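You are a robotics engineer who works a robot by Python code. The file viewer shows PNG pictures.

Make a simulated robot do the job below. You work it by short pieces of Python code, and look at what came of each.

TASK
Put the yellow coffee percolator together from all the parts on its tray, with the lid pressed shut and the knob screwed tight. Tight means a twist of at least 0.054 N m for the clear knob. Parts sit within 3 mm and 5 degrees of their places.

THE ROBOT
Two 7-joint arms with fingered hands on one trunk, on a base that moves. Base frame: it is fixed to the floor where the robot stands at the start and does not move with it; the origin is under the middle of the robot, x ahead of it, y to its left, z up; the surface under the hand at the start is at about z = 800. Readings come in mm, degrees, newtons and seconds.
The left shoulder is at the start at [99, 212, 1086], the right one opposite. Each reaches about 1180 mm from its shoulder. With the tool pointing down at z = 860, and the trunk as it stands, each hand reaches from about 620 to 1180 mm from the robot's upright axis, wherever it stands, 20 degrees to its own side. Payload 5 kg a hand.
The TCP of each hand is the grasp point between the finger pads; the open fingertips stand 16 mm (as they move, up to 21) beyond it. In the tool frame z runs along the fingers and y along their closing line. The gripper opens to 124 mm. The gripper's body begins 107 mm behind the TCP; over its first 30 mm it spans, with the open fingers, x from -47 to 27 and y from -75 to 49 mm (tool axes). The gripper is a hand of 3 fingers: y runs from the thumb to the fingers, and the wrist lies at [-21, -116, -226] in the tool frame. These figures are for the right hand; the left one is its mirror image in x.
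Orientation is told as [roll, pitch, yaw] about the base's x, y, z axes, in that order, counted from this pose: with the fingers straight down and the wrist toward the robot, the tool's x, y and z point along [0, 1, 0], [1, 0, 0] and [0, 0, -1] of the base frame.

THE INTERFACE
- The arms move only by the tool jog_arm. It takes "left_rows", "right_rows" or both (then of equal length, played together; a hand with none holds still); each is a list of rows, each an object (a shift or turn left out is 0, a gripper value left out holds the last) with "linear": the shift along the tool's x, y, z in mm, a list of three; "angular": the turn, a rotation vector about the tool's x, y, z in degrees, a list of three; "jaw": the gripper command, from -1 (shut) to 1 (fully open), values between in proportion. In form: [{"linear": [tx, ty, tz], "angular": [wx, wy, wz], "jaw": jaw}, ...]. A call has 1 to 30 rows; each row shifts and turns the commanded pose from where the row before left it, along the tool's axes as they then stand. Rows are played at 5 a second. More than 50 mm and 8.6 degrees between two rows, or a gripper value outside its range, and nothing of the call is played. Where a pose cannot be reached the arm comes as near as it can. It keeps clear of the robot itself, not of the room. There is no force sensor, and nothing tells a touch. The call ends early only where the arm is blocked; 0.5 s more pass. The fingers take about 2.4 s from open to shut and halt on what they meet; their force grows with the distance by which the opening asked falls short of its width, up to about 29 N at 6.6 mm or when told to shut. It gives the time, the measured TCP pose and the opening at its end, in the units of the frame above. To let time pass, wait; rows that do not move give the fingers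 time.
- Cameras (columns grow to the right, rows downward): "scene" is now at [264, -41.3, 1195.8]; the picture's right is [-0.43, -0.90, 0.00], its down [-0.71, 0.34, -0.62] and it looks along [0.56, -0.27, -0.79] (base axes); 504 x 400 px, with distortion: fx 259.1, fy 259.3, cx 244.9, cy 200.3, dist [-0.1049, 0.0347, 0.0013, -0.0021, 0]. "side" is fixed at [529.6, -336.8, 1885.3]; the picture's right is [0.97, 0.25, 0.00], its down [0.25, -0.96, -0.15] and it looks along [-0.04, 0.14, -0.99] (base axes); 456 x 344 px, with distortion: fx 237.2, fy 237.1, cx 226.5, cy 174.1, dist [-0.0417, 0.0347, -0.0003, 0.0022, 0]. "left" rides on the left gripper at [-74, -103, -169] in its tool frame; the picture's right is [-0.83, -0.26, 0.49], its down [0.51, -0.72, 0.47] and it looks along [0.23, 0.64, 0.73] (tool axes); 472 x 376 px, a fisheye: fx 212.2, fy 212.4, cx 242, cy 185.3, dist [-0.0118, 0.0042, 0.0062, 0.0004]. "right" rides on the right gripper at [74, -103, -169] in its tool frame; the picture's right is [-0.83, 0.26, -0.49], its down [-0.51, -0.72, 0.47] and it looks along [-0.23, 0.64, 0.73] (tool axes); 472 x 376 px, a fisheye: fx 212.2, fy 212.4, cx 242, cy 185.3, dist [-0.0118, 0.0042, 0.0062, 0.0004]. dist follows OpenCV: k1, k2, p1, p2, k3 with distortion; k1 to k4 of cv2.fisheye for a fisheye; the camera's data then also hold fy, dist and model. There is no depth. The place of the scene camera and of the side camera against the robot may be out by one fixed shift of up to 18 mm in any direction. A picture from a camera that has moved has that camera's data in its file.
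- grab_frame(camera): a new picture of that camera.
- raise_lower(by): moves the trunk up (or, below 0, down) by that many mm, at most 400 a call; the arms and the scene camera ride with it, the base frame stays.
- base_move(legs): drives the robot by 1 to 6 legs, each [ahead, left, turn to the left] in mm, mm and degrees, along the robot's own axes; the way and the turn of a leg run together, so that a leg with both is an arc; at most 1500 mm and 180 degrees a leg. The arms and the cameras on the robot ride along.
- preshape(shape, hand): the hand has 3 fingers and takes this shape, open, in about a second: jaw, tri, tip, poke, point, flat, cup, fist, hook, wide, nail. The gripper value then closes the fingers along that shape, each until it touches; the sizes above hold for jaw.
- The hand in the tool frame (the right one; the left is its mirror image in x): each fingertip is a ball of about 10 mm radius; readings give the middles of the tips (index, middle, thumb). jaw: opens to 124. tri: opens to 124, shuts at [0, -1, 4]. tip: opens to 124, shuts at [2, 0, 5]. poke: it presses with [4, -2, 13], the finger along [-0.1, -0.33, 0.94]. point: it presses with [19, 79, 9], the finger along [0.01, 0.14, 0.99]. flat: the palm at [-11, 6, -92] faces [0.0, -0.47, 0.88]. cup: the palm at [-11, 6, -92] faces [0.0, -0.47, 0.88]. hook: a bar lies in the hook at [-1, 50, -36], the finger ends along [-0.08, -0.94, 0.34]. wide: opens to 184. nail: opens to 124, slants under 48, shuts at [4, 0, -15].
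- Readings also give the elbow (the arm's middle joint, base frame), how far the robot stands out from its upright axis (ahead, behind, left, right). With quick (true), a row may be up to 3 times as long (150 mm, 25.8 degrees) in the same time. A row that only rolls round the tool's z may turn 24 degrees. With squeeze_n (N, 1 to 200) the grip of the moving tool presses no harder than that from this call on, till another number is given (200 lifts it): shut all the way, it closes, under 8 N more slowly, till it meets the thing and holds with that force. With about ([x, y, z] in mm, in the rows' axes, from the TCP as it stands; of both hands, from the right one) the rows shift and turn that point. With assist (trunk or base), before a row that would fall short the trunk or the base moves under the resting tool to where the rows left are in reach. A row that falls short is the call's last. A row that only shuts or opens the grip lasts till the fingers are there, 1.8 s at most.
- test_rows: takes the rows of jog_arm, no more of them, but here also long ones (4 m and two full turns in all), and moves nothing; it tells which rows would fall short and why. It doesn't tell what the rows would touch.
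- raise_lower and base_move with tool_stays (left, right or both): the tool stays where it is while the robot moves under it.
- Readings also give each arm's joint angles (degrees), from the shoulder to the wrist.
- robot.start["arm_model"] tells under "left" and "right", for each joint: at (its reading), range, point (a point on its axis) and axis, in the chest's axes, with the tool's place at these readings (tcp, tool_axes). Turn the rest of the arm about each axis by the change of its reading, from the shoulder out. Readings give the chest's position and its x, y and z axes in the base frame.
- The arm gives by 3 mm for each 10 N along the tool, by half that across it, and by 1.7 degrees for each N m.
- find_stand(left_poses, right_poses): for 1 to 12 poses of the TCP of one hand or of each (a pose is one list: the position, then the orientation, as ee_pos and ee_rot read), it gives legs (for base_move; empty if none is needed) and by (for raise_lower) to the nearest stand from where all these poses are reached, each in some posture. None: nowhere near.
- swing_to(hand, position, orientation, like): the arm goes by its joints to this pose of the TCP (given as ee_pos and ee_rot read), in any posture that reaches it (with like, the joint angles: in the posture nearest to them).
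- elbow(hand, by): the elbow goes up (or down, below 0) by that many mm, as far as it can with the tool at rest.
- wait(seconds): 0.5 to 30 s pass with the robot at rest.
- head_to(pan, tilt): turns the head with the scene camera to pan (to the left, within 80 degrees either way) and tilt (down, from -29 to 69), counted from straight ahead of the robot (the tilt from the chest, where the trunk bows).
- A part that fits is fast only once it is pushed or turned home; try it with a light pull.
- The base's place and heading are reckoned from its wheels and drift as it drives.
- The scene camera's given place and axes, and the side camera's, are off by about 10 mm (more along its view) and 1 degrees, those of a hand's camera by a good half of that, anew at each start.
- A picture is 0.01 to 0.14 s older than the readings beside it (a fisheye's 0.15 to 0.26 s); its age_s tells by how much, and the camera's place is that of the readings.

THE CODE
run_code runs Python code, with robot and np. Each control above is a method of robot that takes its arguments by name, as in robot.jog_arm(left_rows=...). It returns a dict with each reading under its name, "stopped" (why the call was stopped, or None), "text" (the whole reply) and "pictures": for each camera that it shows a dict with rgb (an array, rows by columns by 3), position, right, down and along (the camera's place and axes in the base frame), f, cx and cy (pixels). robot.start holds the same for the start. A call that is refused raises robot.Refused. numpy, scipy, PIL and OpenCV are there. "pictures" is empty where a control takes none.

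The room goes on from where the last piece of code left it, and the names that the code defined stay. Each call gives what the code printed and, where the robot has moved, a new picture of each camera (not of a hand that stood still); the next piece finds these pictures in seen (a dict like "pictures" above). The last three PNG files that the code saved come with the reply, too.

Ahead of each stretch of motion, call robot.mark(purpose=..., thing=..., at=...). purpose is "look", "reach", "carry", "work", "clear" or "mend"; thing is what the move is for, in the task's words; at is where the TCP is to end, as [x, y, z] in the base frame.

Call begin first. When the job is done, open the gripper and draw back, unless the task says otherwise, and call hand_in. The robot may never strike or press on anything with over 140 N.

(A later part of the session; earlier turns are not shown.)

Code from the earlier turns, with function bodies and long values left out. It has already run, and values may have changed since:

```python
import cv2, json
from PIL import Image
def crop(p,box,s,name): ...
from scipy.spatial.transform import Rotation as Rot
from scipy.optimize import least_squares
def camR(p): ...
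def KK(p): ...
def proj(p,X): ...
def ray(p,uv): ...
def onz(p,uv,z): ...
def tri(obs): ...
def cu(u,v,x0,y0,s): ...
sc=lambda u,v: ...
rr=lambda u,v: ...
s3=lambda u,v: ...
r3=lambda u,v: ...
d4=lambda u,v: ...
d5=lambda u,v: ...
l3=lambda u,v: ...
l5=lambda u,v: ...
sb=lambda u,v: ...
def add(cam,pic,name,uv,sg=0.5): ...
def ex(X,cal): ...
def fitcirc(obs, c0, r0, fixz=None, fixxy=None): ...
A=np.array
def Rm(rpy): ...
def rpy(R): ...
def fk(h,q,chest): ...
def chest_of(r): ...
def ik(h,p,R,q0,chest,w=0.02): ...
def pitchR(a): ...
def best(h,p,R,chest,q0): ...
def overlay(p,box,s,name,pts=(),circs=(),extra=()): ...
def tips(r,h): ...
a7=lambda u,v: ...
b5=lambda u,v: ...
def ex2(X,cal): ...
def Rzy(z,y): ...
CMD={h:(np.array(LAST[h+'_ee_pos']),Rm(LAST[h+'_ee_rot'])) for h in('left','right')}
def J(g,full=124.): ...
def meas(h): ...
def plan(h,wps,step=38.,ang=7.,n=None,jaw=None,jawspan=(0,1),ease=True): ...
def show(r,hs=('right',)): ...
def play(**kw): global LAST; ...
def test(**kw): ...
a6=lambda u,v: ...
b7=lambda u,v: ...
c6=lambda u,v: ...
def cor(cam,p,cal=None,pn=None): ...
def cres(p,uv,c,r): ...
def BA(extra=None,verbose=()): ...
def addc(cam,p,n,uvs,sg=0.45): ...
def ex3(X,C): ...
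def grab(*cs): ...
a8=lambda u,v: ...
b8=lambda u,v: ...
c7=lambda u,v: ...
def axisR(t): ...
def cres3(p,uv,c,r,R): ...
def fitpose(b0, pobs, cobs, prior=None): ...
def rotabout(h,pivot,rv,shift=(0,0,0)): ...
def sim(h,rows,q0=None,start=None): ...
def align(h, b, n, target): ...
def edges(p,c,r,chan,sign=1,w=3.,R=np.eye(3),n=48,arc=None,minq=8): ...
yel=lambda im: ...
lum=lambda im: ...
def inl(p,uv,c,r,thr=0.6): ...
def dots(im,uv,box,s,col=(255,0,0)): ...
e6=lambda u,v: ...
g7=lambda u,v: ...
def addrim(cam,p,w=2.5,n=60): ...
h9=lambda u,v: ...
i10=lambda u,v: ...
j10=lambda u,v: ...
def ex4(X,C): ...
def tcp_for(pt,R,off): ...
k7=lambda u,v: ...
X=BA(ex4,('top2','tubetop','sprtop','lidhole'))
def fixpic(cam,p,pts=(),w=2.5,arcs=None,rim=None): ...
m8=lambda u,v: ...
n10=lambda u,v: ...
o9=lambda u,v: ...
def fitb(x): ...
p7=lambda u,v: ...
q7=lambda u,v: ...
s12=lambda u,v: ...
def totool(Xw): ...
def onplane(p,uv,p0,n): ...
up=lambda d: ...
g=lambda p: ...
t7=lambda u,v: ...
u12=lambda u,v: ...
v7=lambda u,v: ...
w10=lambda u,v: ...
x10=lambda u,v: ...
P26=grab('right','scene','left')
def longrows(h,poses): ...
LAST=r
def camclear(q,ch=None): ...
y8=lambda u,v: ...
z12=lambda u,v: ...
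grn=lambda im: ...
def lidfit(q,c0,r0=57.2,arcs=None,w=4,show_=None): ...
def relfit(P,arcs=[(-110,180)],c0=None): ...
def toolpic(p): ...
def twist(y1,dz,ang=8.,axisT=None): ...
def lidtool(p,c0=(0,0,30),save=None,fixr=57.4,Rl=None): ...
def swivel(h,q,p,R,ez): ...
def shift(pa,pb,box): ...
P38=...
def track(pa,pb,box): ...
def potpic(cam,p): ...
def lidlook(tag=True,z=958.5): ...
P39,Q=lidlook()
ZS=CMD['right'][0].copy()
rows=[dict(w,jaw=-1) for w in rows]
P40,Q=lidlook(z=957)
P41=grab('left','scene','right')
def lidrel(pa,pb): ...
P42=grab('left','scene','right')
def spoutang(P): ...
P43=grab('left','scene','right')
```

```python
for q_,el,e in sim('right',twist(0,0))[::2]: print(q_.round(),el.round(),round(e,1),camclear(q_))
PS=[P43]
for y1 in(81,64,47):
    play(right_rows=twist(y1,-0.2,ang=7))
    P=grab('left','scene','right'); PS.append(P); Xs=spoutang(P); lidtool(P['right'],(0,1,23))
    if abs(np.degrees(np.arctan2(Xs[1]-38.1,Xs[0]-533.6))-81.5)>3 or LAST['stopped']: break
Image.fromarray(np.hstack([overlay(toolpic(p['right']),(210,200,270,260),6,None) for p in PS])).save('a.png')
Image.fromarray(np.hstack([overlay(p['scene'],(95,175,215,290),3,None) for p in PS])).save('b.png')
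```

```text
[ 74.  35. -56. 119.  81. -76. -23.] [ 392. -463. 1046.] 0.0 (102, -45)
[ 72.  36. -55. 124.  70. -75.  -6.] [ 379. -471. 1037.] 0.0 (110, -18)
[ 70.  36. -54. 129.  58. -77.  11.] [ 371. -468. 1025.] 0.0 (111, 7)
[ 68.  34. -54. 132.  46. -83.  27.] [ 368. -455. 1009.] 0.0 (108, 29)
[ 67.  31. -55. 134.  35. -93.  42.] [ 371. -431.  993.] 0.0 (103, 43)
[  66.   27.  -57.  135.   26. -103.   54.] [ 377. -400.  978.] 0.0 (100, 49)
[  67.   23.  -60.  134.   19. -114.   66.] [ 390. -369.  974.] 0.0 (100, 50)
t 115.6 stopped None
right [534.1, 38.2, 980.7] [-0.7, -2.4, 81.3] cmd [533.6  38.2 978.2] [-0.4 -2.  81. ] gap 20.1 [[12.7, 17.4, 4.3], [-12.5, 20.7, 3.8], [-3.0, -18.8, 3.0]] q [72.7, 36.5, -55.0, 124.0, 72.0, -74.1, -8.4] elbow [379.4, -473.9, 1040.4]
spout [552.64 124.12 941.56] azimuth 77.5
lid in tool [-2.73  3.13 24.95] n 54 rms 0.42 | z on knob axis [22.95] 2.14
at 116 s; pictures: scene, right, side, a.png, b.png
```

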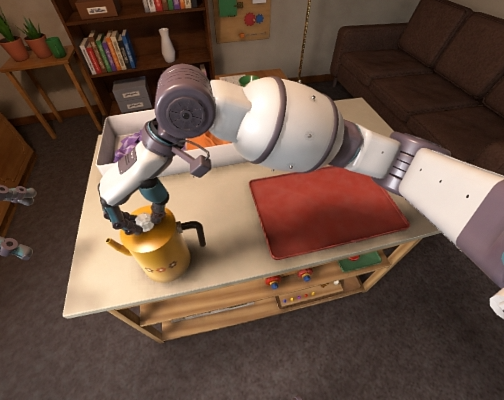

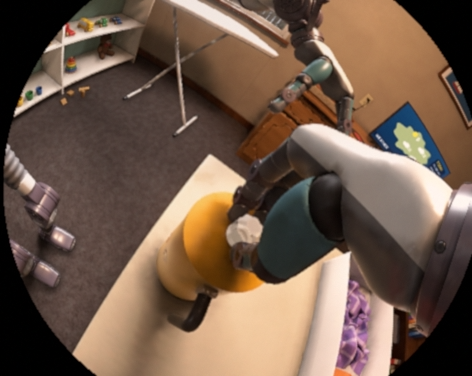

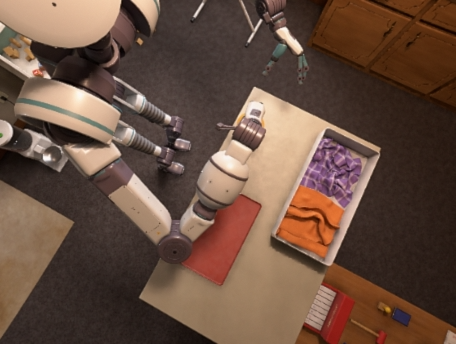

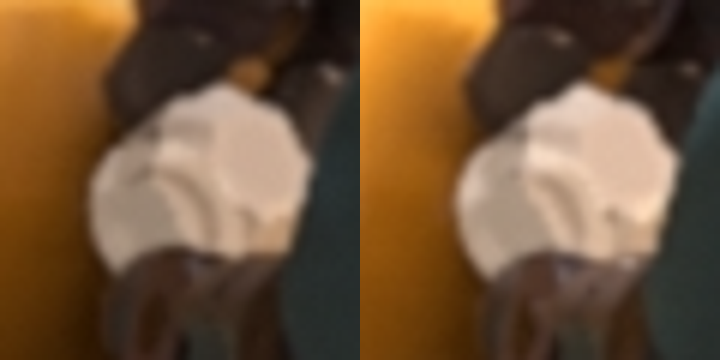

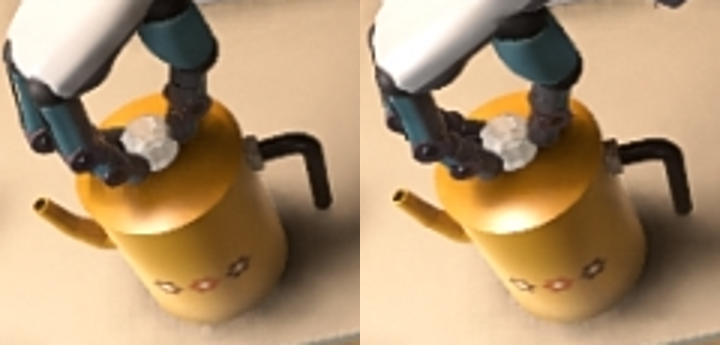

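```python
play(right_rows=twist(75,lambda u:-1.8*min(1,u*3),ang=3)+[{}])
P44=grab('left','scene','right'); spoutang(P44); lidtool(P44['right'],(0,1,23))
Image.fromarray(np.hstack([overlay(toolpic(p['right']),(140,170,290,335),4,None) for p in (PS[-1],P44)])).save('a.png')
Image.fromarray(np.hstack([overlay(p['left'],(300,230,405,330),5,None) for p in (P43,PS[-1],P44)])).save('b.png')
```

```text
t 116.6 stopped None
right [534.3, 38.0, 980.5] [-0.8, -2.2, 75.4] cmd [533.4  38.2 976.4] [-0.4 -2.  75. ] gap 20.1 [[12.7, 17.4, 4.3], [-12.7, 19.3, 4.1], [-2.0, -19.2, 2.8]] q [72.1, 36.5, -55.0, 125.7, 67.1, -74.5, -1.4] elbow [381.2, -472.8, 1036.7]
spout [557.04 124.65 942.6 ] azimuth 74.8
lid in tool [-2.07  3.53 25.86] n 54 rms 0.27 | z on knob axis [14.74] 1.91
at 117 s; pictures: scene, right, side, a.png, b.png
```

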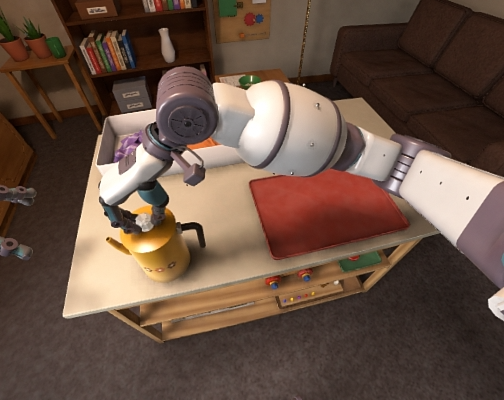

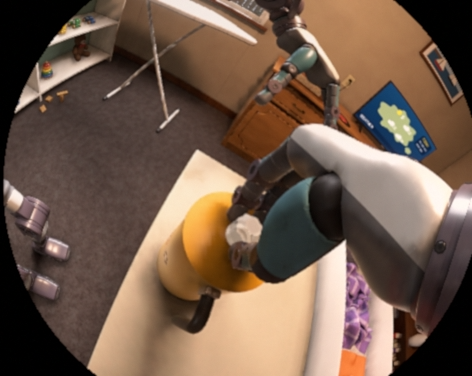

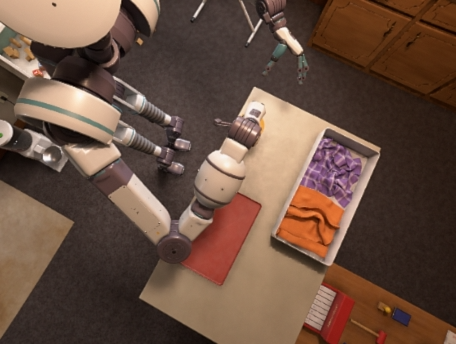

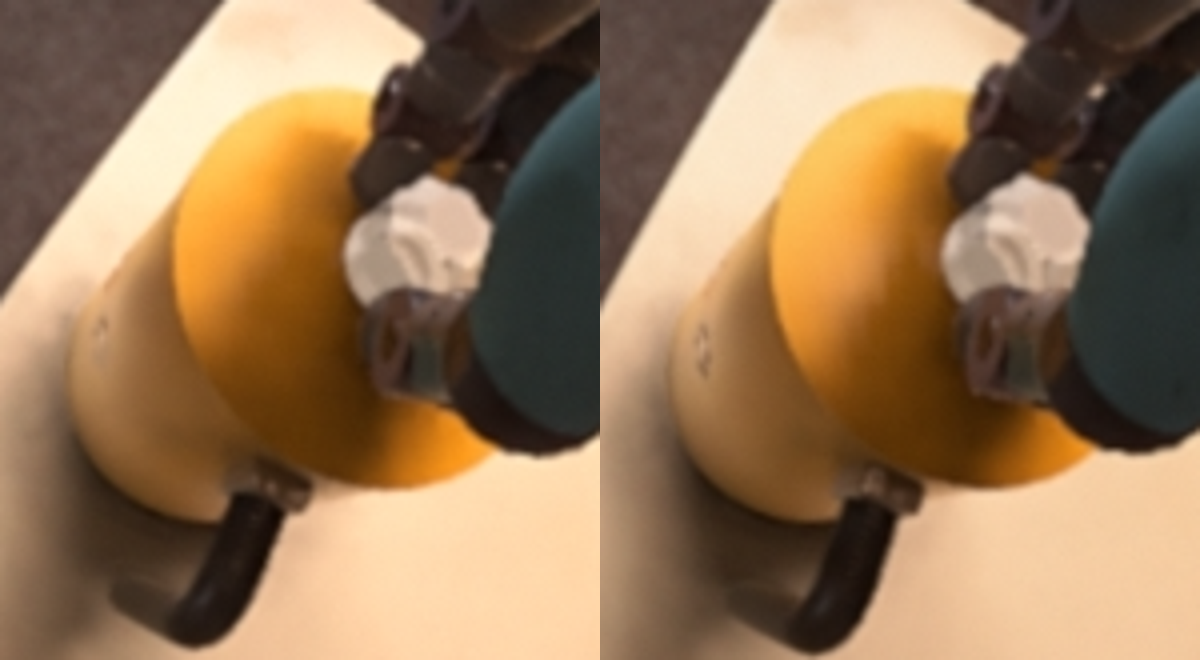

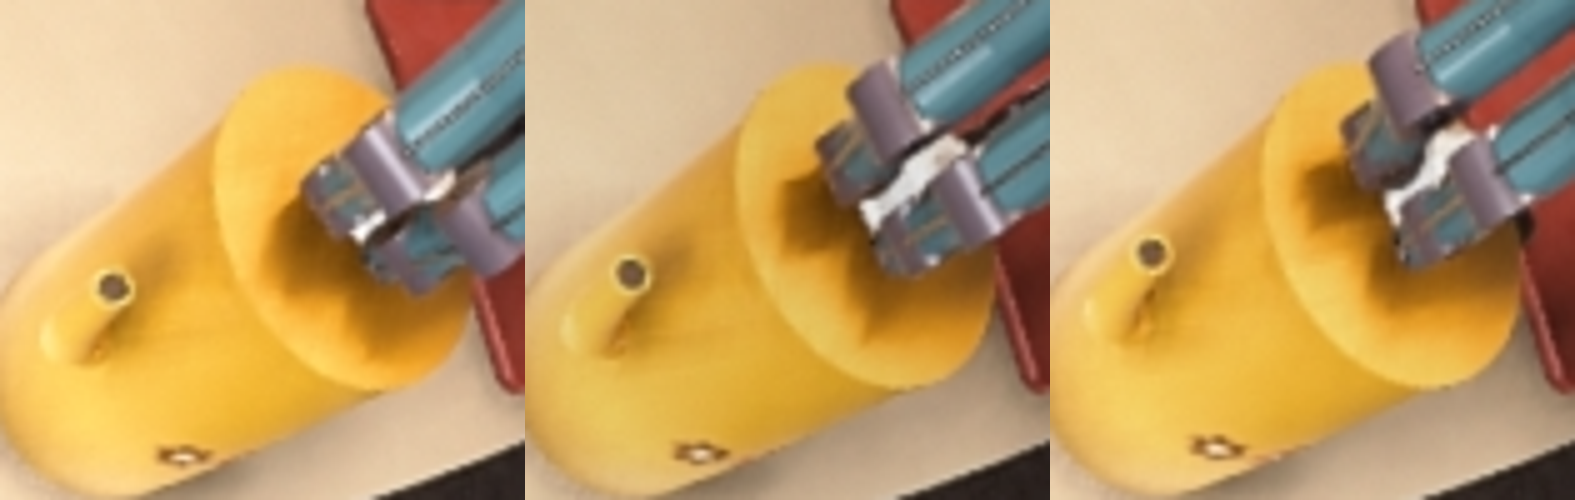

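```python
robot.mark(purpose="work",thing="lid",at=[533.5,38,984])
c=CMD['right'][0].copy()
play(right_rows=plan('right',[([c[0]+0.4,c[1],980.3],None),([c[0]+0.4,c[1],984.3],None)],n=5)+[{}])
P45=grab('left','scene','right'); spoutang(P45); lidtool(P45['right'],(0,1,23))
pa,pb=P44['left'],P45['left']
print('lid top edge',track(pa,pb,(345,238,365,252)),'pot bottom edge',track(pa,pb,(298,300,325,333)),'tray corner',track(pa,pb,(395,298,412,312)))
Image.fromarray(np.hstack([overlay(p['left'],(292,230,405,338),6,None) for p in (P44,P45)])).save('b.png')
Image.fromarray(np.hstack([overlay(p['scene'],(95,175,215,290),6,None) for p in (P44,P45)])).save('a.png')
```

```text
t 118.3 stopped None
right [532.4, 36.5, 981.3] [-0.6, -1.8, 75.0] cmd [533.8  38.2 984.3] [-0.4 -2.  75. ] gap 18.9 [[11.8, 18.0, 5.2], [-13.1, 16.9, 4.1], [4.9, -20.7, 2.7]] q [72.3, 36.5, -54.9, 125.8, 67.2, -74.9, -0.9] elbow [377.9, -473.0, 1039.0]
spout [577.53 113.94 941.04] azimuth 59.9
lid in tool [ 0.72  2.06 25.13] n 54 rms 0.4 | z on knob axis [22.24] 0.9
lid top edge [-0.26  0.65] pot bottom edge [0.08 0.19] tray corner [0.1  0.25]
at 118 s; pictures: scene, side, b.png, a.png
```

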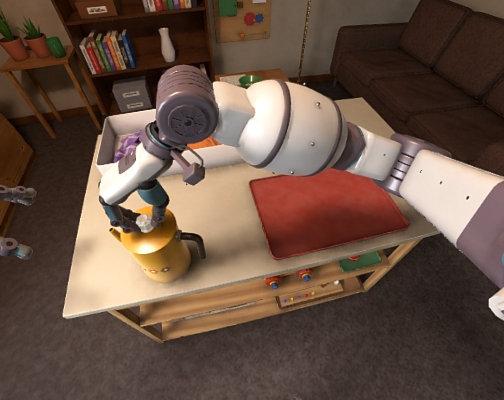

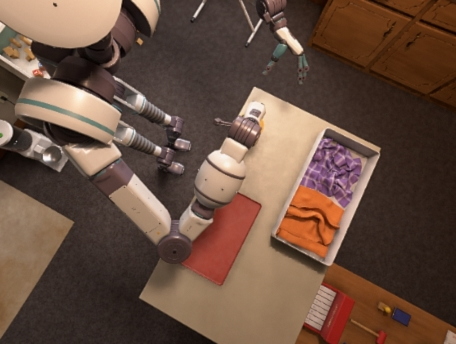

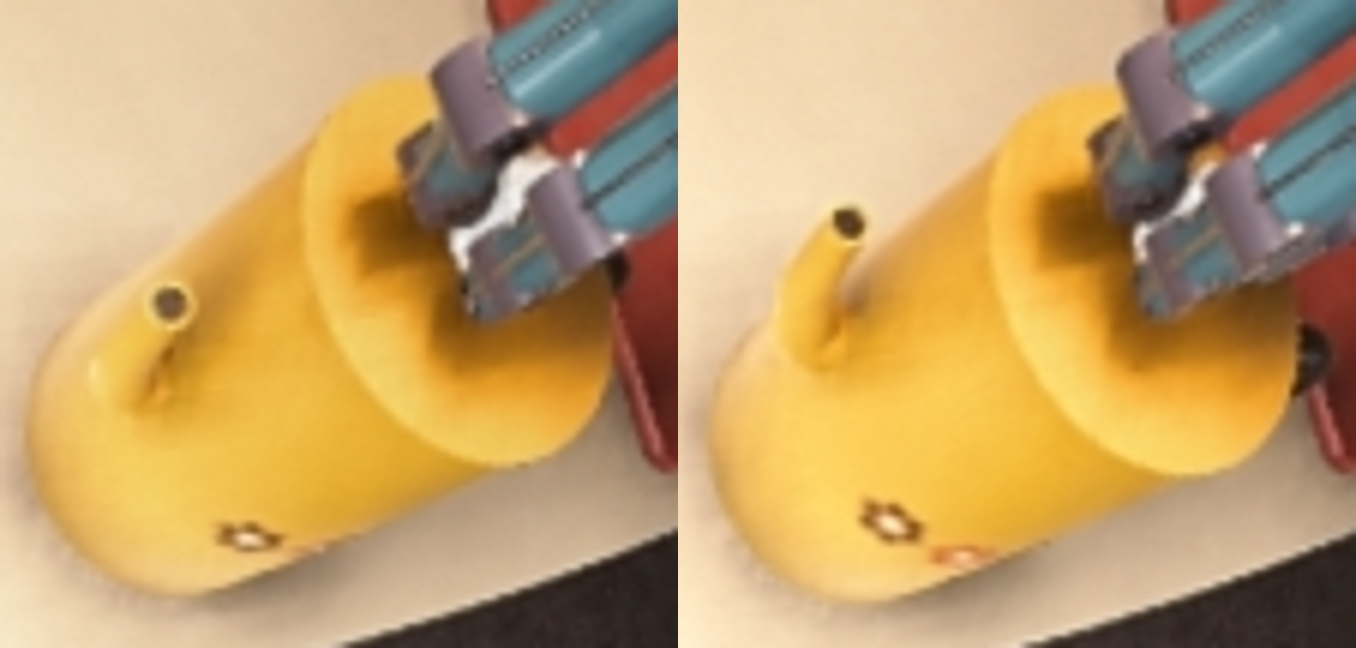

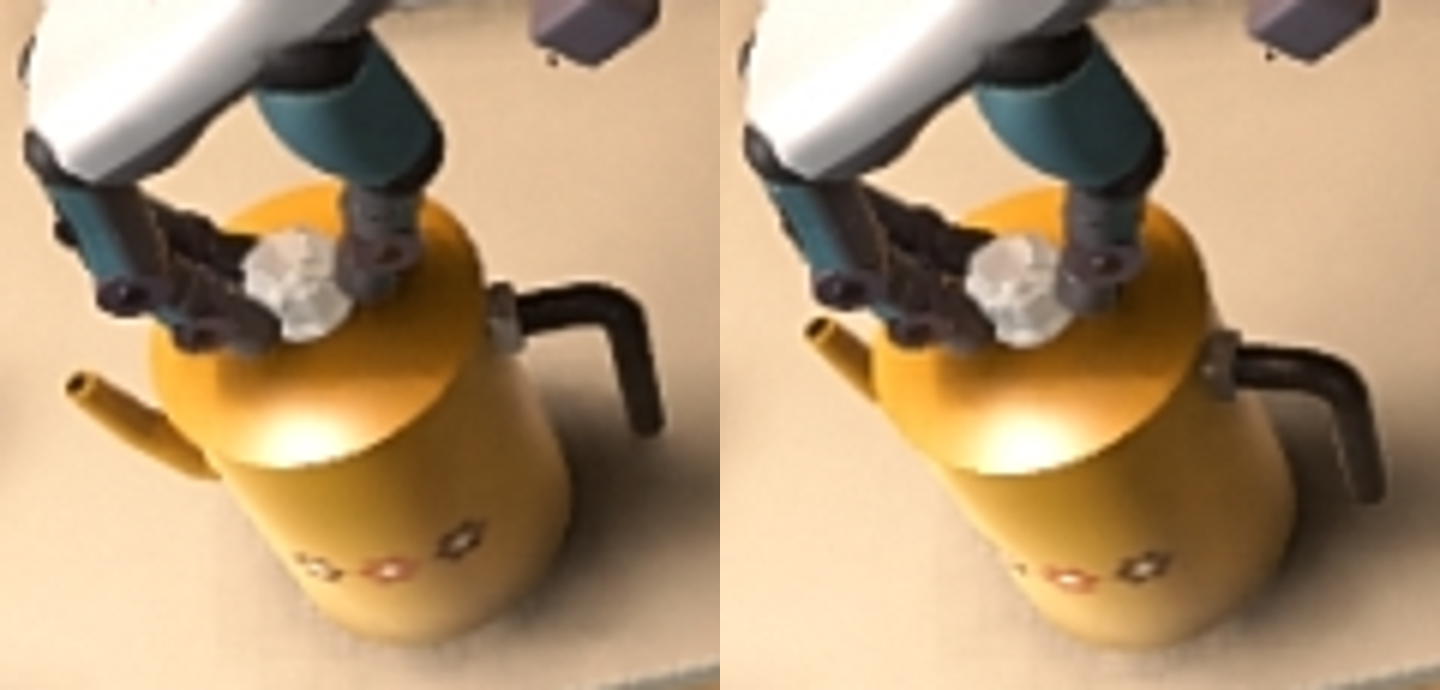

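```python
c=CMD['right'][0].copy()
play(right_rows=plan('right',[([c[0],c[1],978.5],None)],n=4))
robot.mark(purpose="clear",thing="percolator",at=[520,-130,1080])
R_=CMD['right'][1]
play(right_rows=[dict(up(0.8),jaw=J(21)),dict(up(0.8),jaw=J(26)),dict(up(0.6),jaw=J(36)),{'jaw':J(48)},{'jaw':J(56)},{'jaw':J(56)}])
P46=grab('left','scene','right'); spoutang(P46)
overlay(P46['right'],(140,170,300,335),6,'a.png')
```

```text
t 119.5 stopped None
right [532.8, 35.4, 981.9] [-0.7, -2.0, 74.9] cmd [533.8  38.2 978.5] [-0.4 -2.  75. ] gap 19.3 [[12.3, 18.0, 5.1], [-13.1, 16.9, 4.1], [4.0, -19.7, 3.1]] q [72.1, 36.6, -54.9, 125.8, 66.9, -74.7, -0.8] elbow [376.3, -473.1, 1037.0]
t 122.3 stopped None
right [533.3, 36.0, 977.8] [-0.6, -1.8, 74.9] cmd [533.8  38.2 980.7] [-0.4 -2.  75. ] gap 55.1 [[11.0, 36.9, 5.7], [-12.3, 37.9, 5.0], [-0.1, -39.1, 3.4]] q [71.9, 36.6, -55.1, 125.8, 66.8, -74.6, -1.0] elbow [374.0, -471.0, 1037.9]
spout [579.47 120.48 956.29] azimuth 60.9
at 122 s; pictures: scene, right, side, a.png
```

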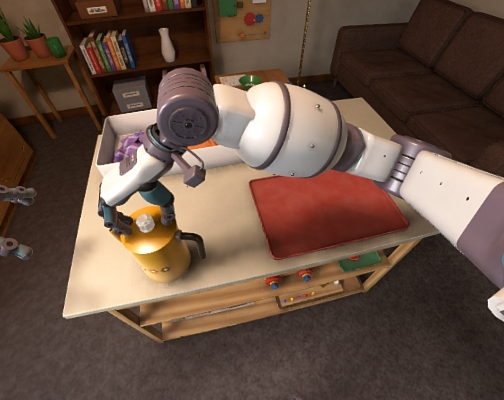

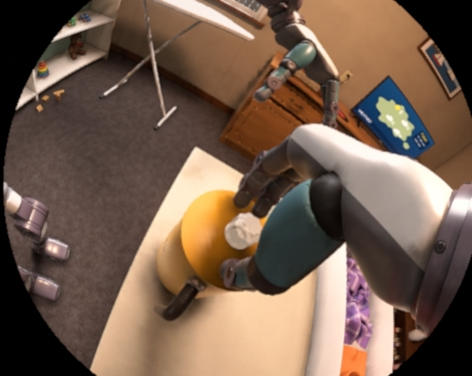

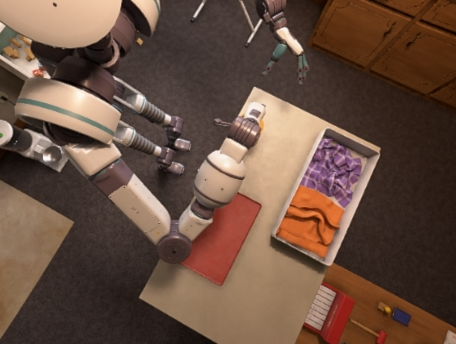

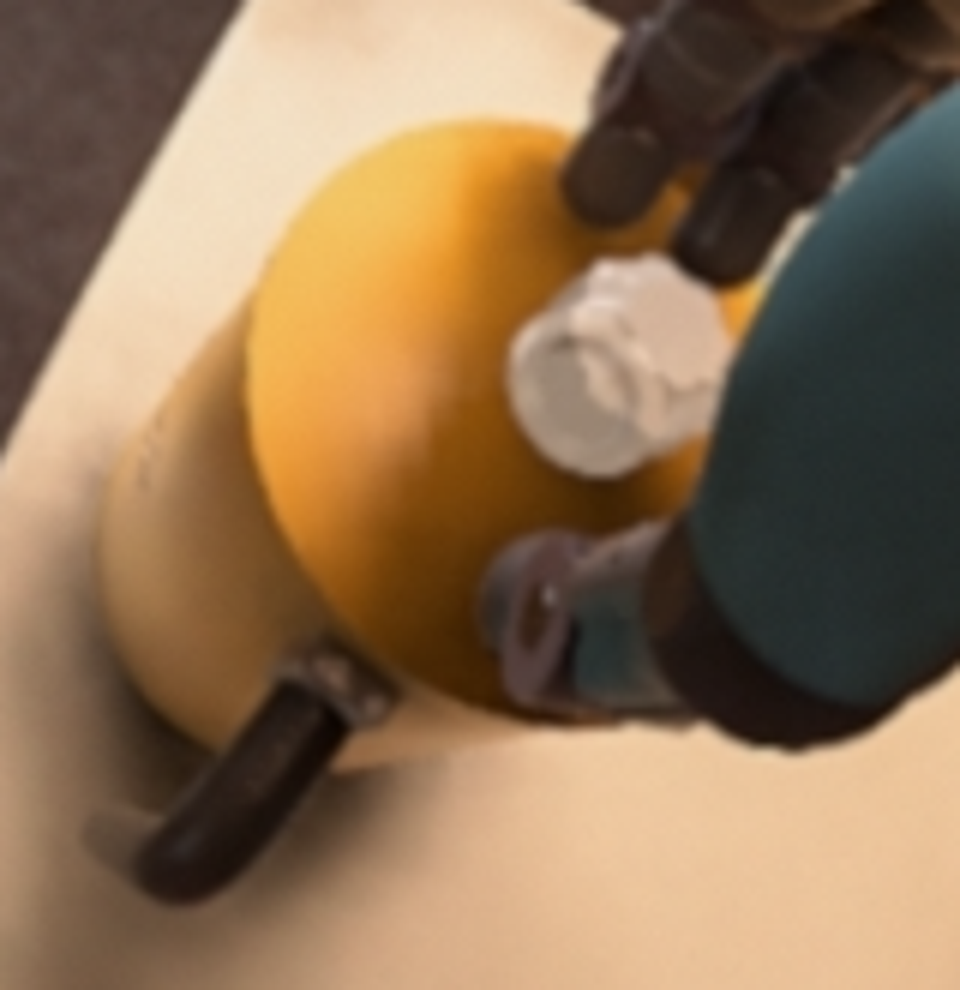

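```python
def lidz(p):
    q=toolpic(p); Rl=Rot.from_rotvec([np.radians(1.9),0,0]).as_matrix(); c=A([0,1.5,22.])
    ylw=lambda im:(im[...,0]-im[...,2])/(im[...,0]+20)*200
    for w in(4,2):
        uv=np.vstack([edges(q,c,57.4,ylw,-1,w=w,R=Rl,n=20,arc=(35,88),minq=4),edges(q,c,57.4,ylw,-1,w=w,R=Rl,n=8,arc=(-122,-105),minq=4),edges(q,c,57.4,ylw,-1,w=w,R=Rl,n=10,arc=(-20,30),minq=3)])
        s=least_squares(lambda x:cres3(q,uv,x,57.4,Rl),c,loss='cauchy',f_scale=.3); c=s.x
    return c,len(uv),np.sqrt(np.mean(s.fun**2)).round(2)
for nm,p in(('44',P44),('45',P45),('46',P46)): print(nm,lidz(p['right']))
for nm,a_,b_ in(('44->45',P44,P45),('44->46',P44,P46)):
    print(nm,'scene: wrist',track(a_['scene'],b_['scene'],(165,100,215,145)),'hand',track(a_['scene'],b_['scene'],(110,150,165,190)),'table',track(a_['scene'],b_['scene'],(55,295,85,325)),'| left: knuckles',track(a_['left'],b_['left'],(410,195,450,245)),'tray',track(a_['left'],b_['left'],(395,298,412,312)))
q=cor('scene',P44['scene']); c0=A([520,0,1090.]); print(np.array([(proj(q,c0+e)-proj(q,c0))[0] for e in np.eye(3)]).T)
q=cor('left',P44['left']); c0=A([540,80,1060.]); print(proj(q,c0),np.array([(proj(q,c0+e)-proj(q,c0))[0] for e in np.eye(3)]).T)
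Image.fromarray(np.hstack([overlay(toolpic(p['right']),(215,200,270,260),8,None) for p in (P42,P44,P45)])).save('a.png')
```

```text
44 (array([-1.86,  2.89, 24.73]), 37, np.float64(0.58))
45 (array([ 0.58,  2.71, 25.58]), 33, np.float64(0.35))
46 (array([ 0.39,  2.54, 21.65]), 35, np.float64(0.43))
44->45 scene: wrist [ 0.   -0.87] hand [-0.05 -0.55] table [-0.02  0.13] | left: knuckles [ 0.5  -0.34] tray [0.1  0.25]
44->46 scene: wrist [0.51 1.39] hand [0.8  0.77] table [0.02 0.1 ] | left: knuckles [-0.95  0.94] tray [0.11 0.12]
[[-0.14 -0.6  -0.19]
 [-0.4   0.21 -0.41]]
[[403.25 240.95]] [[-0.43 -0.37  0.58]
 [-0.71  0.18 -0.49]]
at 122 s; pictures: a.png
```

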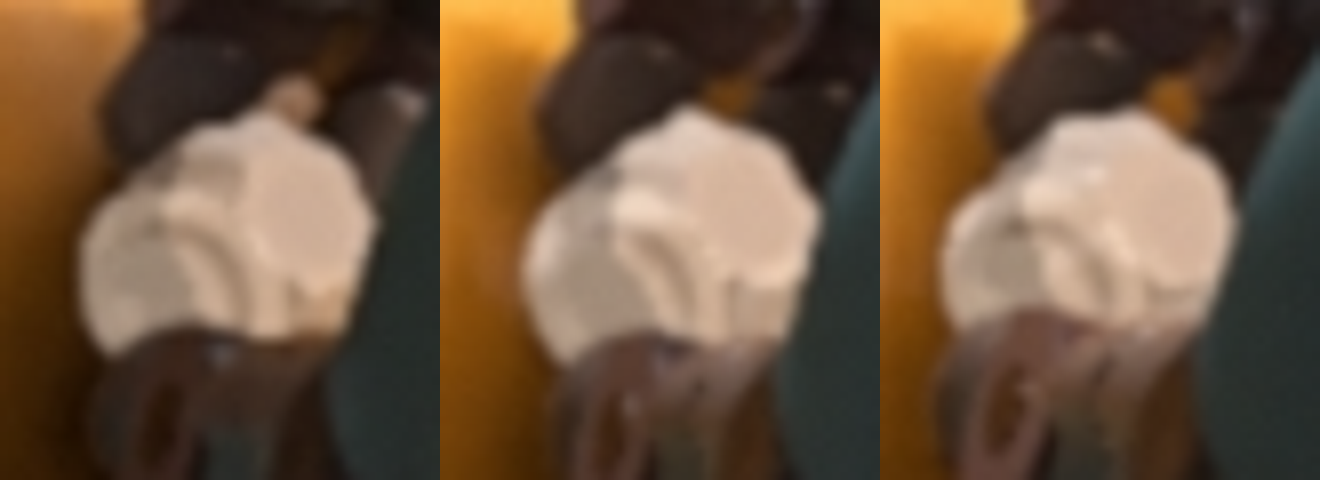

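```python
robot.mark(purpose="work",thing="lid",at=[533,38,986])
p,R=CMD['right']; pn=p+R@[0.9,0.6,0]+[0,0,2.6]
play(right_rows=plan('right',[(pn,[-0.4,-2,66])],n=3,jaw=J(36))+[{'jaw':-1}],squeeze_n=11)
P47=grab('left','scene','right'); spoutang(P47); print(lidz(P47['right']))
c=CMD['right'][0].copy()
play(right_rows=plan('right',[(c+[0,0,3.2],None)],n=4)+[{}])
P48=grab('left','scene','right'); spoutang(P48); print(lidz(P48['right']))
a_,b_=P47,P48
print('scene: wrist',track(a_['scene'],b_['scene'],(165,100,215,145)),'table',track(a_['scene'],b_['scene'],(55,295,85,325)),'flowers',track(a_['scene'],b_['scene'],(140,263,172,277)))
print('left: knuckles',track(a_['left'],b_['left'],(410,195,450,245)),'tray',track(a_['left'],b_['left'],(395,298,412,312)),'flower',track(a_['left'],b_['left'],(320,310,345,326)),'spout',track(a_['left'],b_['left'],(313,259,328,275)))
Image.fromarray(np.hstack([overlay(p['left'],(292,230,405,338),6,None) for p in (P47,P48)])).save('b.png')
Image.fromarray(np.hstack([overlay(p['right'],(140,170,290,335),4,None) for p in (P47,P48)])).save('a.png')
```

```text
t 124.8 stopped None
right [532.2, 38.5, 981.4] [-0.4, -2.3, 65.8] cmd [533.1  39.1 983.3] [-0.4 -2.  66. ] gap 20.3 [[11.6, 17.0, 4.9], [-11.6, 17.4, 5.1], [0.1, -22.6, 2.4]] q [71.4, 36.6, -55.2, 128.4, 59.8, -75.6, 10.0] elbow [372.8, -472.0, 1033.1]
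spout [577.29 114.22 940.95] azimuth 60.1
(array([-0.14,  0.77, 25.82]), 32, np.float64(0.3))
t 126.2 stopped None
right [533.5, 39.0, 984.7] [-0.4, -2.3, 65.8] cmd [533.1  39.1 986.5] [-0.4 -2.  66. ] gap 18.3 [[11.8, 18.2, 4.7], [-12.0, 16.8, 4.6], [0.0, -21.7, 2.9]] q [71.5, 36.6, -55.1, 128.5, 60.0, -75.8, 10.1] elbow [374.1, -475.1, 1035.1]
spout [577.24 114.16 941.07] azimuth 60.2
(array([-0.18,  0.92, 25.7 ]), 32, np.float64(0.27))
scene: wrist [-0.  -1.6] table [-0.01  0.03] flowers [0.1 0.1]
left: knuckles [ 1.19 -0.91] tray [0.07 0.1 ] flower [-0.04  0.09] spout [0.02 0.15]
at 126 s; pictures: scene, right, side, b.png, a.png
```

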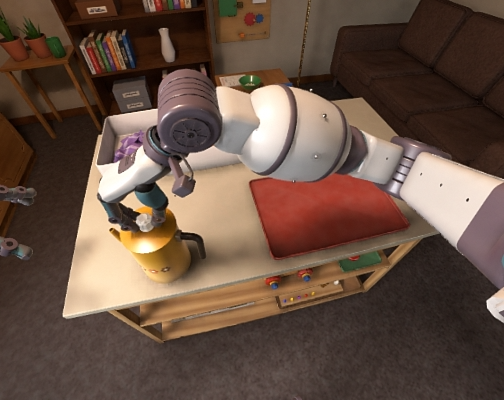

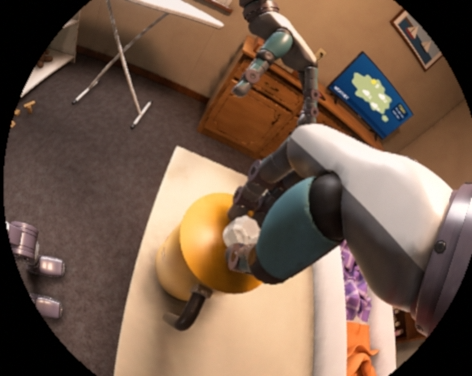

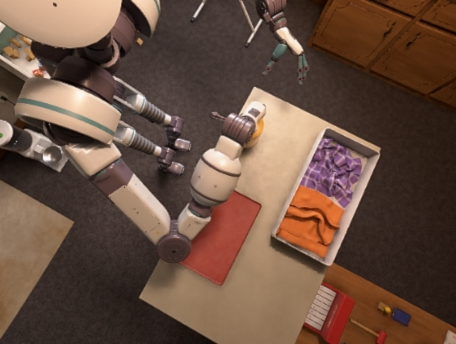

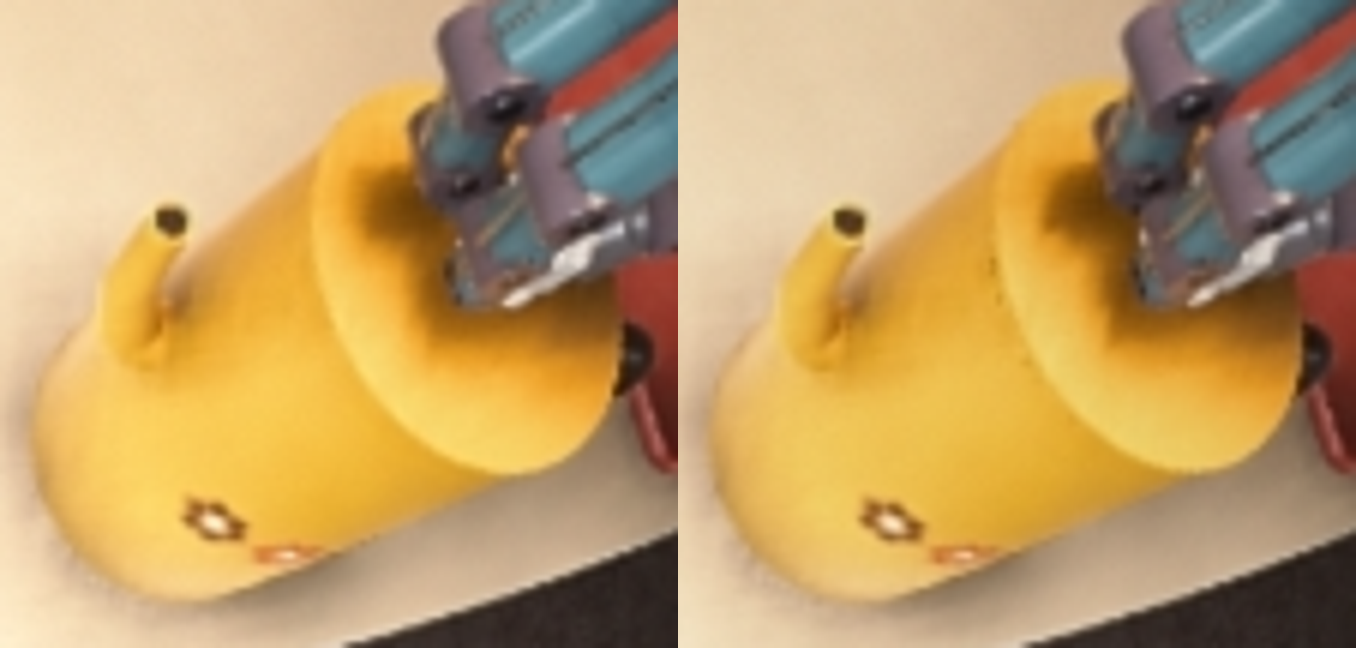

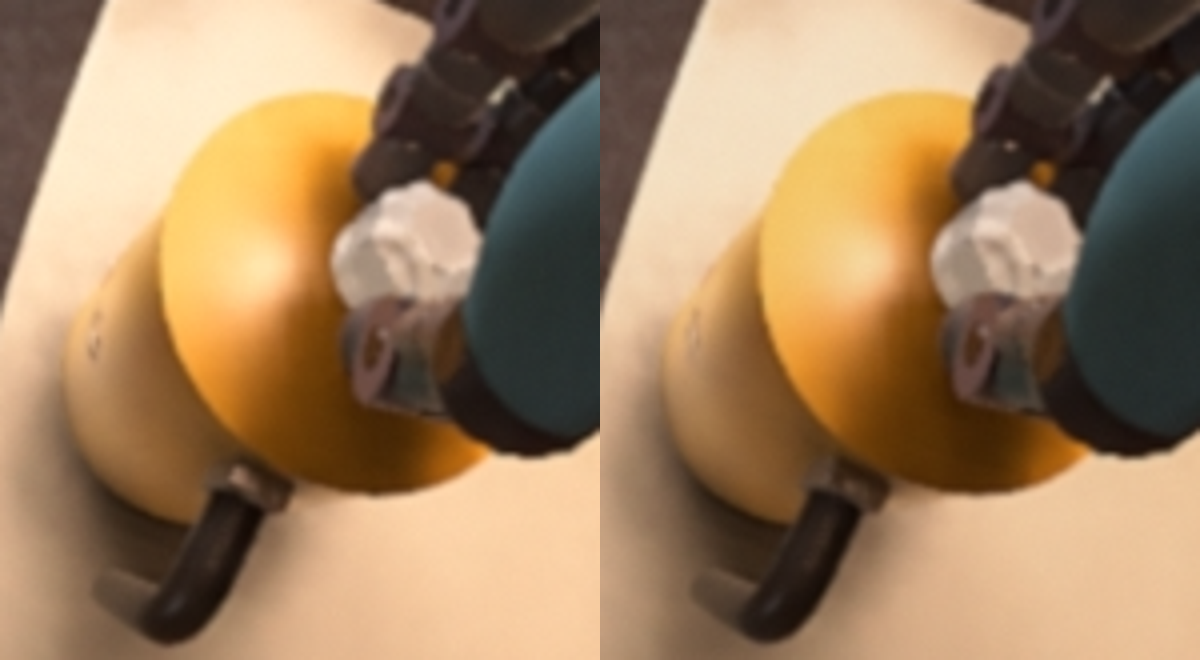

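```python
sat=lambda im:(im[...,0]-im[...,2])/(im[...,0]+20)*200
def lidworld(P,c0,dbg=None):
    obs=[]
    for cam,arcs,ch in(('left',[(-45,20)],sat),('left',[(45,135)],None),('left',[(185,215)],lambda im:im[...,1]),('scene',[(-62,-35),(5,40),(85,125)],sat),('scene',[(165,215)],lum)):
        q=cor(cam,P[cam],pn=np.zeros(6))
        for a in arcs:
            uv=edges(q,c0,57.2,ch or (lambda im:im[...,1]),-1,w=2.5,n=12,arc=a,minq=2.5)
            if len(uv): obs.append((cam,q,uv))
    s=least_squares(lambda x:np.concatenate([cres(q,uv,x,57.2) for _,q,uv in obs]),A(c0,float),loss='cauchy',f_scale=.3)
    if dbg:
        ims=[]
        for cam,box in(('left',(320,225,420,320)),('scene',(100,185,200,280))):
            q=cor(cam,P[cam],pn=np.zeros(6)); ims.append(dots(overlay(q,box,7,None,circs=[(s.x,57.2)]),np.vstack([o[2] for o in obs if o[0]==cam]),box,7))
        Image.fromarray(np.hstack(ims)).save(dbg)
    return s.x,len(s.fun),np.median(np.abs(s.fun)).round(2)
for nm,P,z,cz in(('38',P38,972,999.1),('39',P39,960,985.6),('40',P40,957,975.6),('41',P41,957,970.6),('42',P42,957,978.6),('43',P43,957,978.4),('44',P44,957,976.4),('45',P45,957,984.3),('46',P46,957,0),('47',P47,957,983.3),('48',P48,959,986.5)):
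    print(nm,cz,lidworld(P,[533,38,z],{'48':'a.png','40':'b.png'}.get(nm)))
a_,b_=P47['right'],P48['right']
print('hand cam: handle',track(a_,b_,(168,283,215,333)),'flower',track(a_,b_,(158,243,170,265)),'table corner',track(a_,b_,(168,140,192,165)))
q=cor('right',a_)
for c0 in(A([505,-25,935.]),A([480,50,865.]),A([500,235,802.])): print(proj(q,c0),(proj(q,c0-[0,0,1])-proj(q,c0)))
```

```text
38 999.1 (array([531.76,  37.42, 971.82]), 81, np.float64(0.37))
39 985.6 (array([533.22,  36.88, 961.51]), 75, np.float64(0.47))
40 975.6 (array([533.51,  37.48, 957.64]), 72, np.float64(0.13))
41 970.6 (array([534.33,  37.55, 957.19]), 74, np.float64(0.22))
42 978.6 (array([533.58,  37.24, 957.81]), 74, np.float64(0.37))
43 978.4 (array([533.66,  37.44, 958.1 ]), 75, np.float64(0.38))
44 976.4 (array([535.91,  37.75, 956.73]), 75, np.float64(0.34))
45 984.3 (array([533.01,  37.58, 957.31]), 75, np.float64(0.24))
46 0 (array([533.38,  36.22, 957.03]), 73, np.float64(0.21))
47 983.3 (array([532.97,  37.67, 957.28]), 78, np.float64(0.28))
48 986.5 (array([533.02,  37.47, 958.96]), 78, np.float64(0.29))
hand cam: handle [-0.49 -0.2 ] flower [0.07 0.06] table corner [-0.22  0.43]
[[203.89 303.38]] [[-0.35  0.02]]
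[[164.58 249.12]] [[-0.14  0.17]]
[[171.96 167.47]] [[-0.13  0.28]]
at 126 s; pictures: b.png, a.png
```

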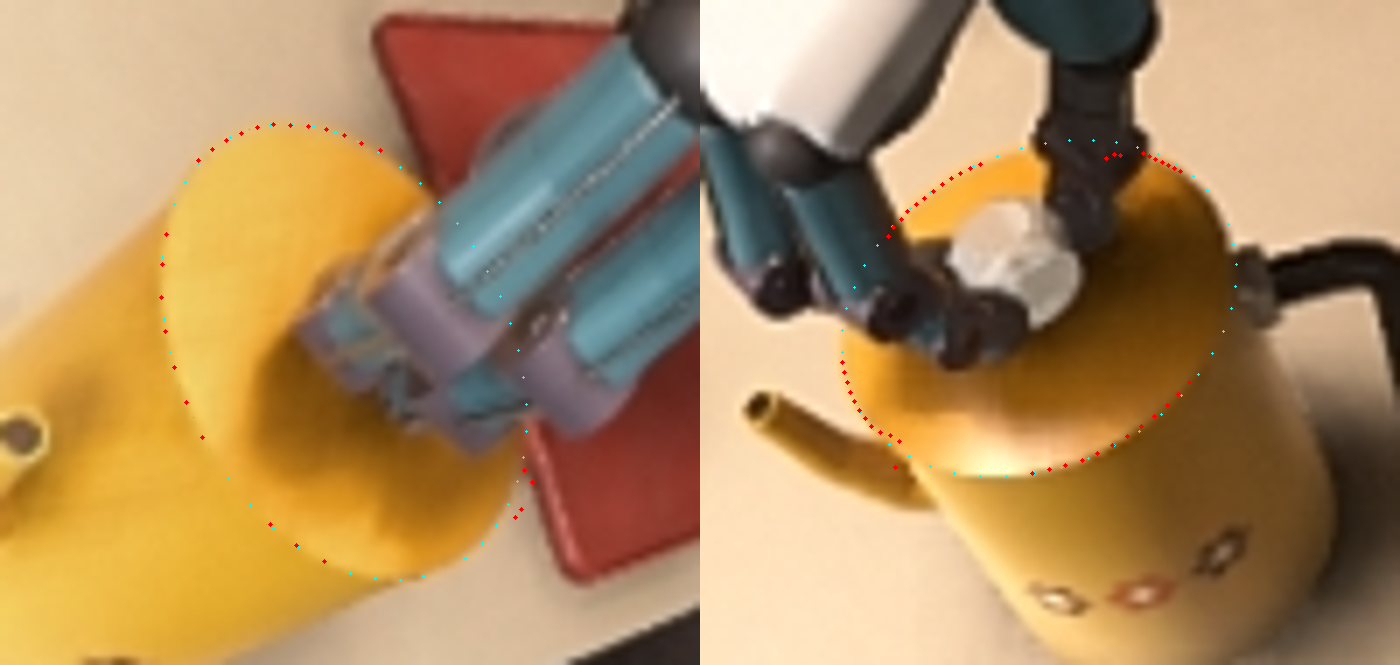

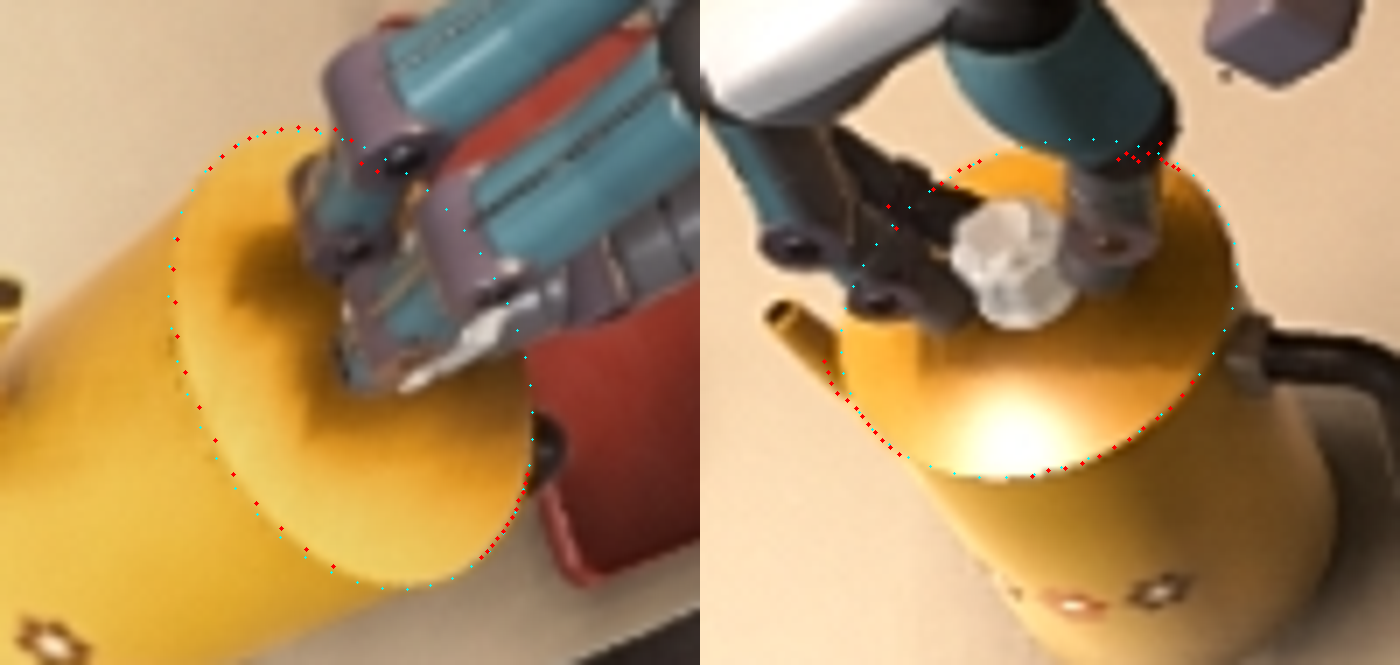

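```python
robot.mark(purpose="work",thing="lid",at=[533,38,981])
c=CMD['right'][0].copy()
play(right_rows=plan('right',[(c+[0,0,-3.0],None)],n=3)+[{}])
P49=grab('left','scene','right')
print(lidworld(P49,[533,38,958]),lidz(P49['right']))
for nm,a_,b_ in(('47->48',P47,P48),('47->49',P47,P49)):
    print(nm,'left: fingers',track(a_['left'],b_['left'],(362,245,392,278)),'knuckles',track(a_['left'],b_['left'],(410,195,450,245)),'spout',track(a_['left'],b_['left'],(313,259,328,275)),'scene knob',track(a_['scene'],b_['scene'],(135,211,156,233)),'hand cam corner',track(a_['right'],b_['right'],(168,140,192,165)))
Image.fromarray(np.hstack([overlay(p['left'],(330,235,400,315),7,None) for p in (P47,P48,P49)])).save('b.png')
```

```text
t 127.1 stopped None
right [533.4, 38.0, 983.0] [-0.5, -2.3, 65.8] cmd [533.1  39.1 983.5] [-0.4 -2.  66. ] gap 18.5 [[11.8, 18.2, 4.7], [-12.7, 17.0, 4.7], [0.0, -21.7, 2.9]] q [71.4, 36.6, -55.2, 128.4, 59.9, -75.7, 10.0] elbow [375.0, -473.6, 1035.2]
(array([533.62,  37.83, 958.12]), 76, np.float64(0.32)) (array([-0.24,  0.84, 25.77]), 33, np.float64(0.39))
47->48 left: fingers [ 0.78 -0.04] knuckles [ 1.19 -0.91] spout [0.02 0.15] scene knob [-0.17 -0.51] hand cam corner [-0.22  0.43]
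47->49 left: fingers [ 0.45 -0.01] knuckles [ 0.56 -0.55] spout [-0.04  0.07] scene knob [-0.17 -0.53] hand cam corner [-0.19  0.33]
at 127 s; pictures: scene, side, b.png
```

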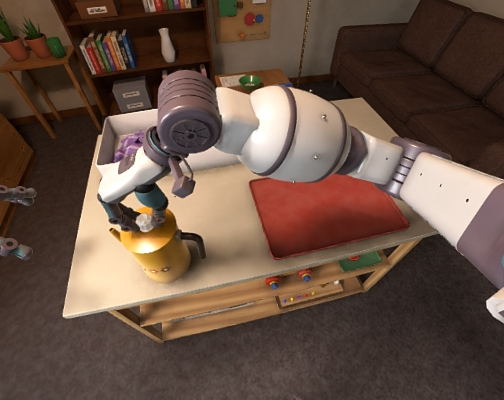

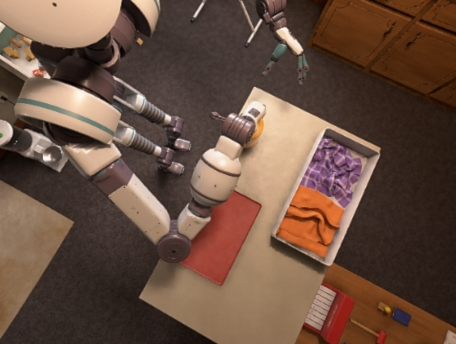

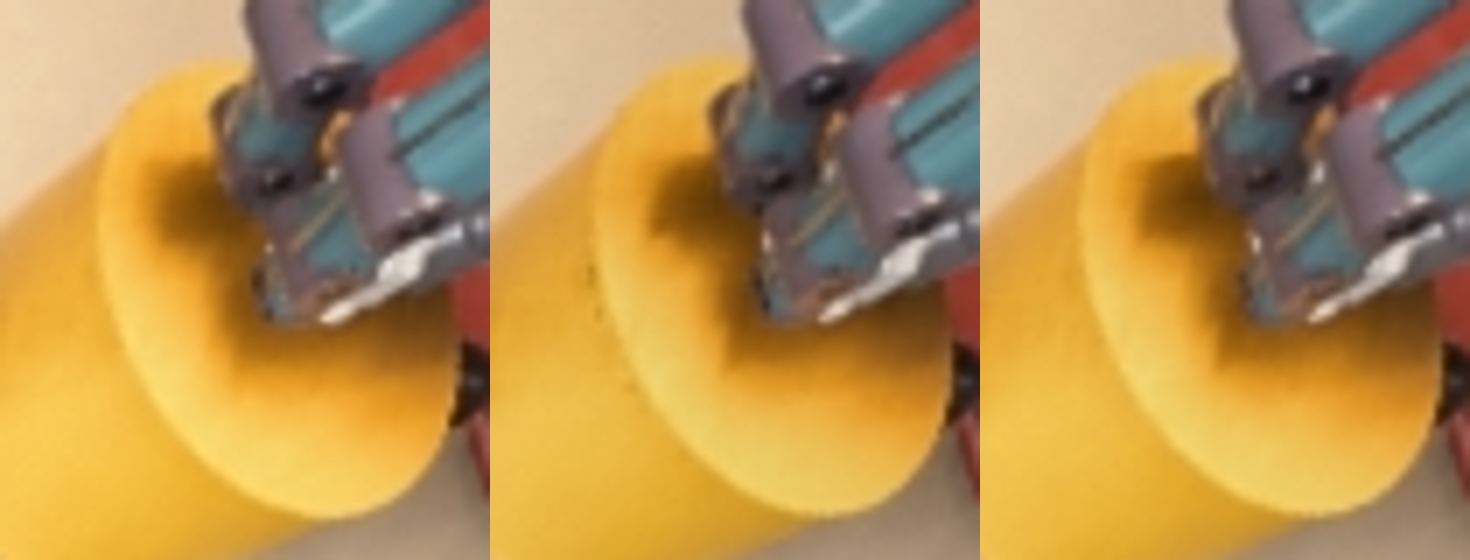

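```python
robot.mark(purpose="mend",thing="lid",at=[533,38,996])
REC=[]
def stepz(z,n=2,**kw):
    c=CMD['right'][0]; play(right_rows=plan('right',[([c[0],c[1],z],None)],n=n),**kw)
    P=grab('left','scene','right'); prev=REC[-1][2][2] if REC else 958; est=prev+(z-c[2])*.8
    x=lidworld(P,[533.2,37.6,max(957,est)])[0]; x=lidworld(P,x)[0]; lt=lidz(P['right'])[0]
    REC.append((z,P,x)); print('   cmd',z,'lid',x,'lag vs neutral',round(x[2]-957.3-(z-983.3),2),'in tool',lt,'spout',track(P47['left'],P['left'],(313,259,328,275)))
    return P
for z in(988.5,991.5,997): stepz(z)
Image.fromarray(np.hstack([overlay(r_[1]['left'],(330,225,410,315),6,None) for r_ in REC])).save('b.png')
```

```text
t 128.0 stopped None
right [533.3, 38.6, 987.0] [-0.4, -2.3, 65.8] cmd [533.1  39.1 988.5] [-0.4 -2.  66. ] gap 18.4 [[11.8, 18.2, 4.7], [-12.7, 17.0, 4.7], [0.0, -21.7, 2.9]] q [71.8, 36.5, -55.0, 128.6, 60.2, -76.1, 10.2] elbow [376.5, -475.4, 1036.7]
   cmd 988.5 lid [533.96  38.03 960.65] lag vs neutral -1.85 in tool [-0.25  0.8  25.85] spout [-0.04  0.11]
t 128.8 stopped None
right [532.7, 37.4, 990.3] [-0.5, -2.3, 65.8] cmd [533.1  39.1 991.5] [-0.4 -2.  66. ] gap 18.4 [[11.8, 18.2, 4.7], [-12.7, 17.0, 4.7], [0.0, -21.7, 2.9]] q [72.0, 36.6, -54.8, 128.7, 60.5, -76.3, 10.3] elbow [377.0, -470.7, 1037.8]
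   cmd 991.5 lid [534.1   37.33 962.72] lag vs neutral -2.78 in tool [-0.65  0.81 26.15] spout [-0.01  0.04]
t 129.6 stopped None
right [533.8, 36.9, 994.5] [-0.5, -2.3, 65.8] cmd [533.1  39.1 997. ] [-0.4 -2.  66. ] gap 18.4 [[11.8, 18.2, 4.7], [-12.7, 17.0, 4.7], [0.0, -21.7, 2.9]] q [72.5, 36.4, -54.5, 128.8, 60.9, -76.7, 10.6] elbow [380.2, -471.9, 1039.5]
   cmd 997 lid [533.7   37.83 969.44] lag vs neutral -1.56 in tool [-0.53  0.76 25.88] spout [0.09 0.15]
at 130 s; pictures: scene, right, side, b.png
```

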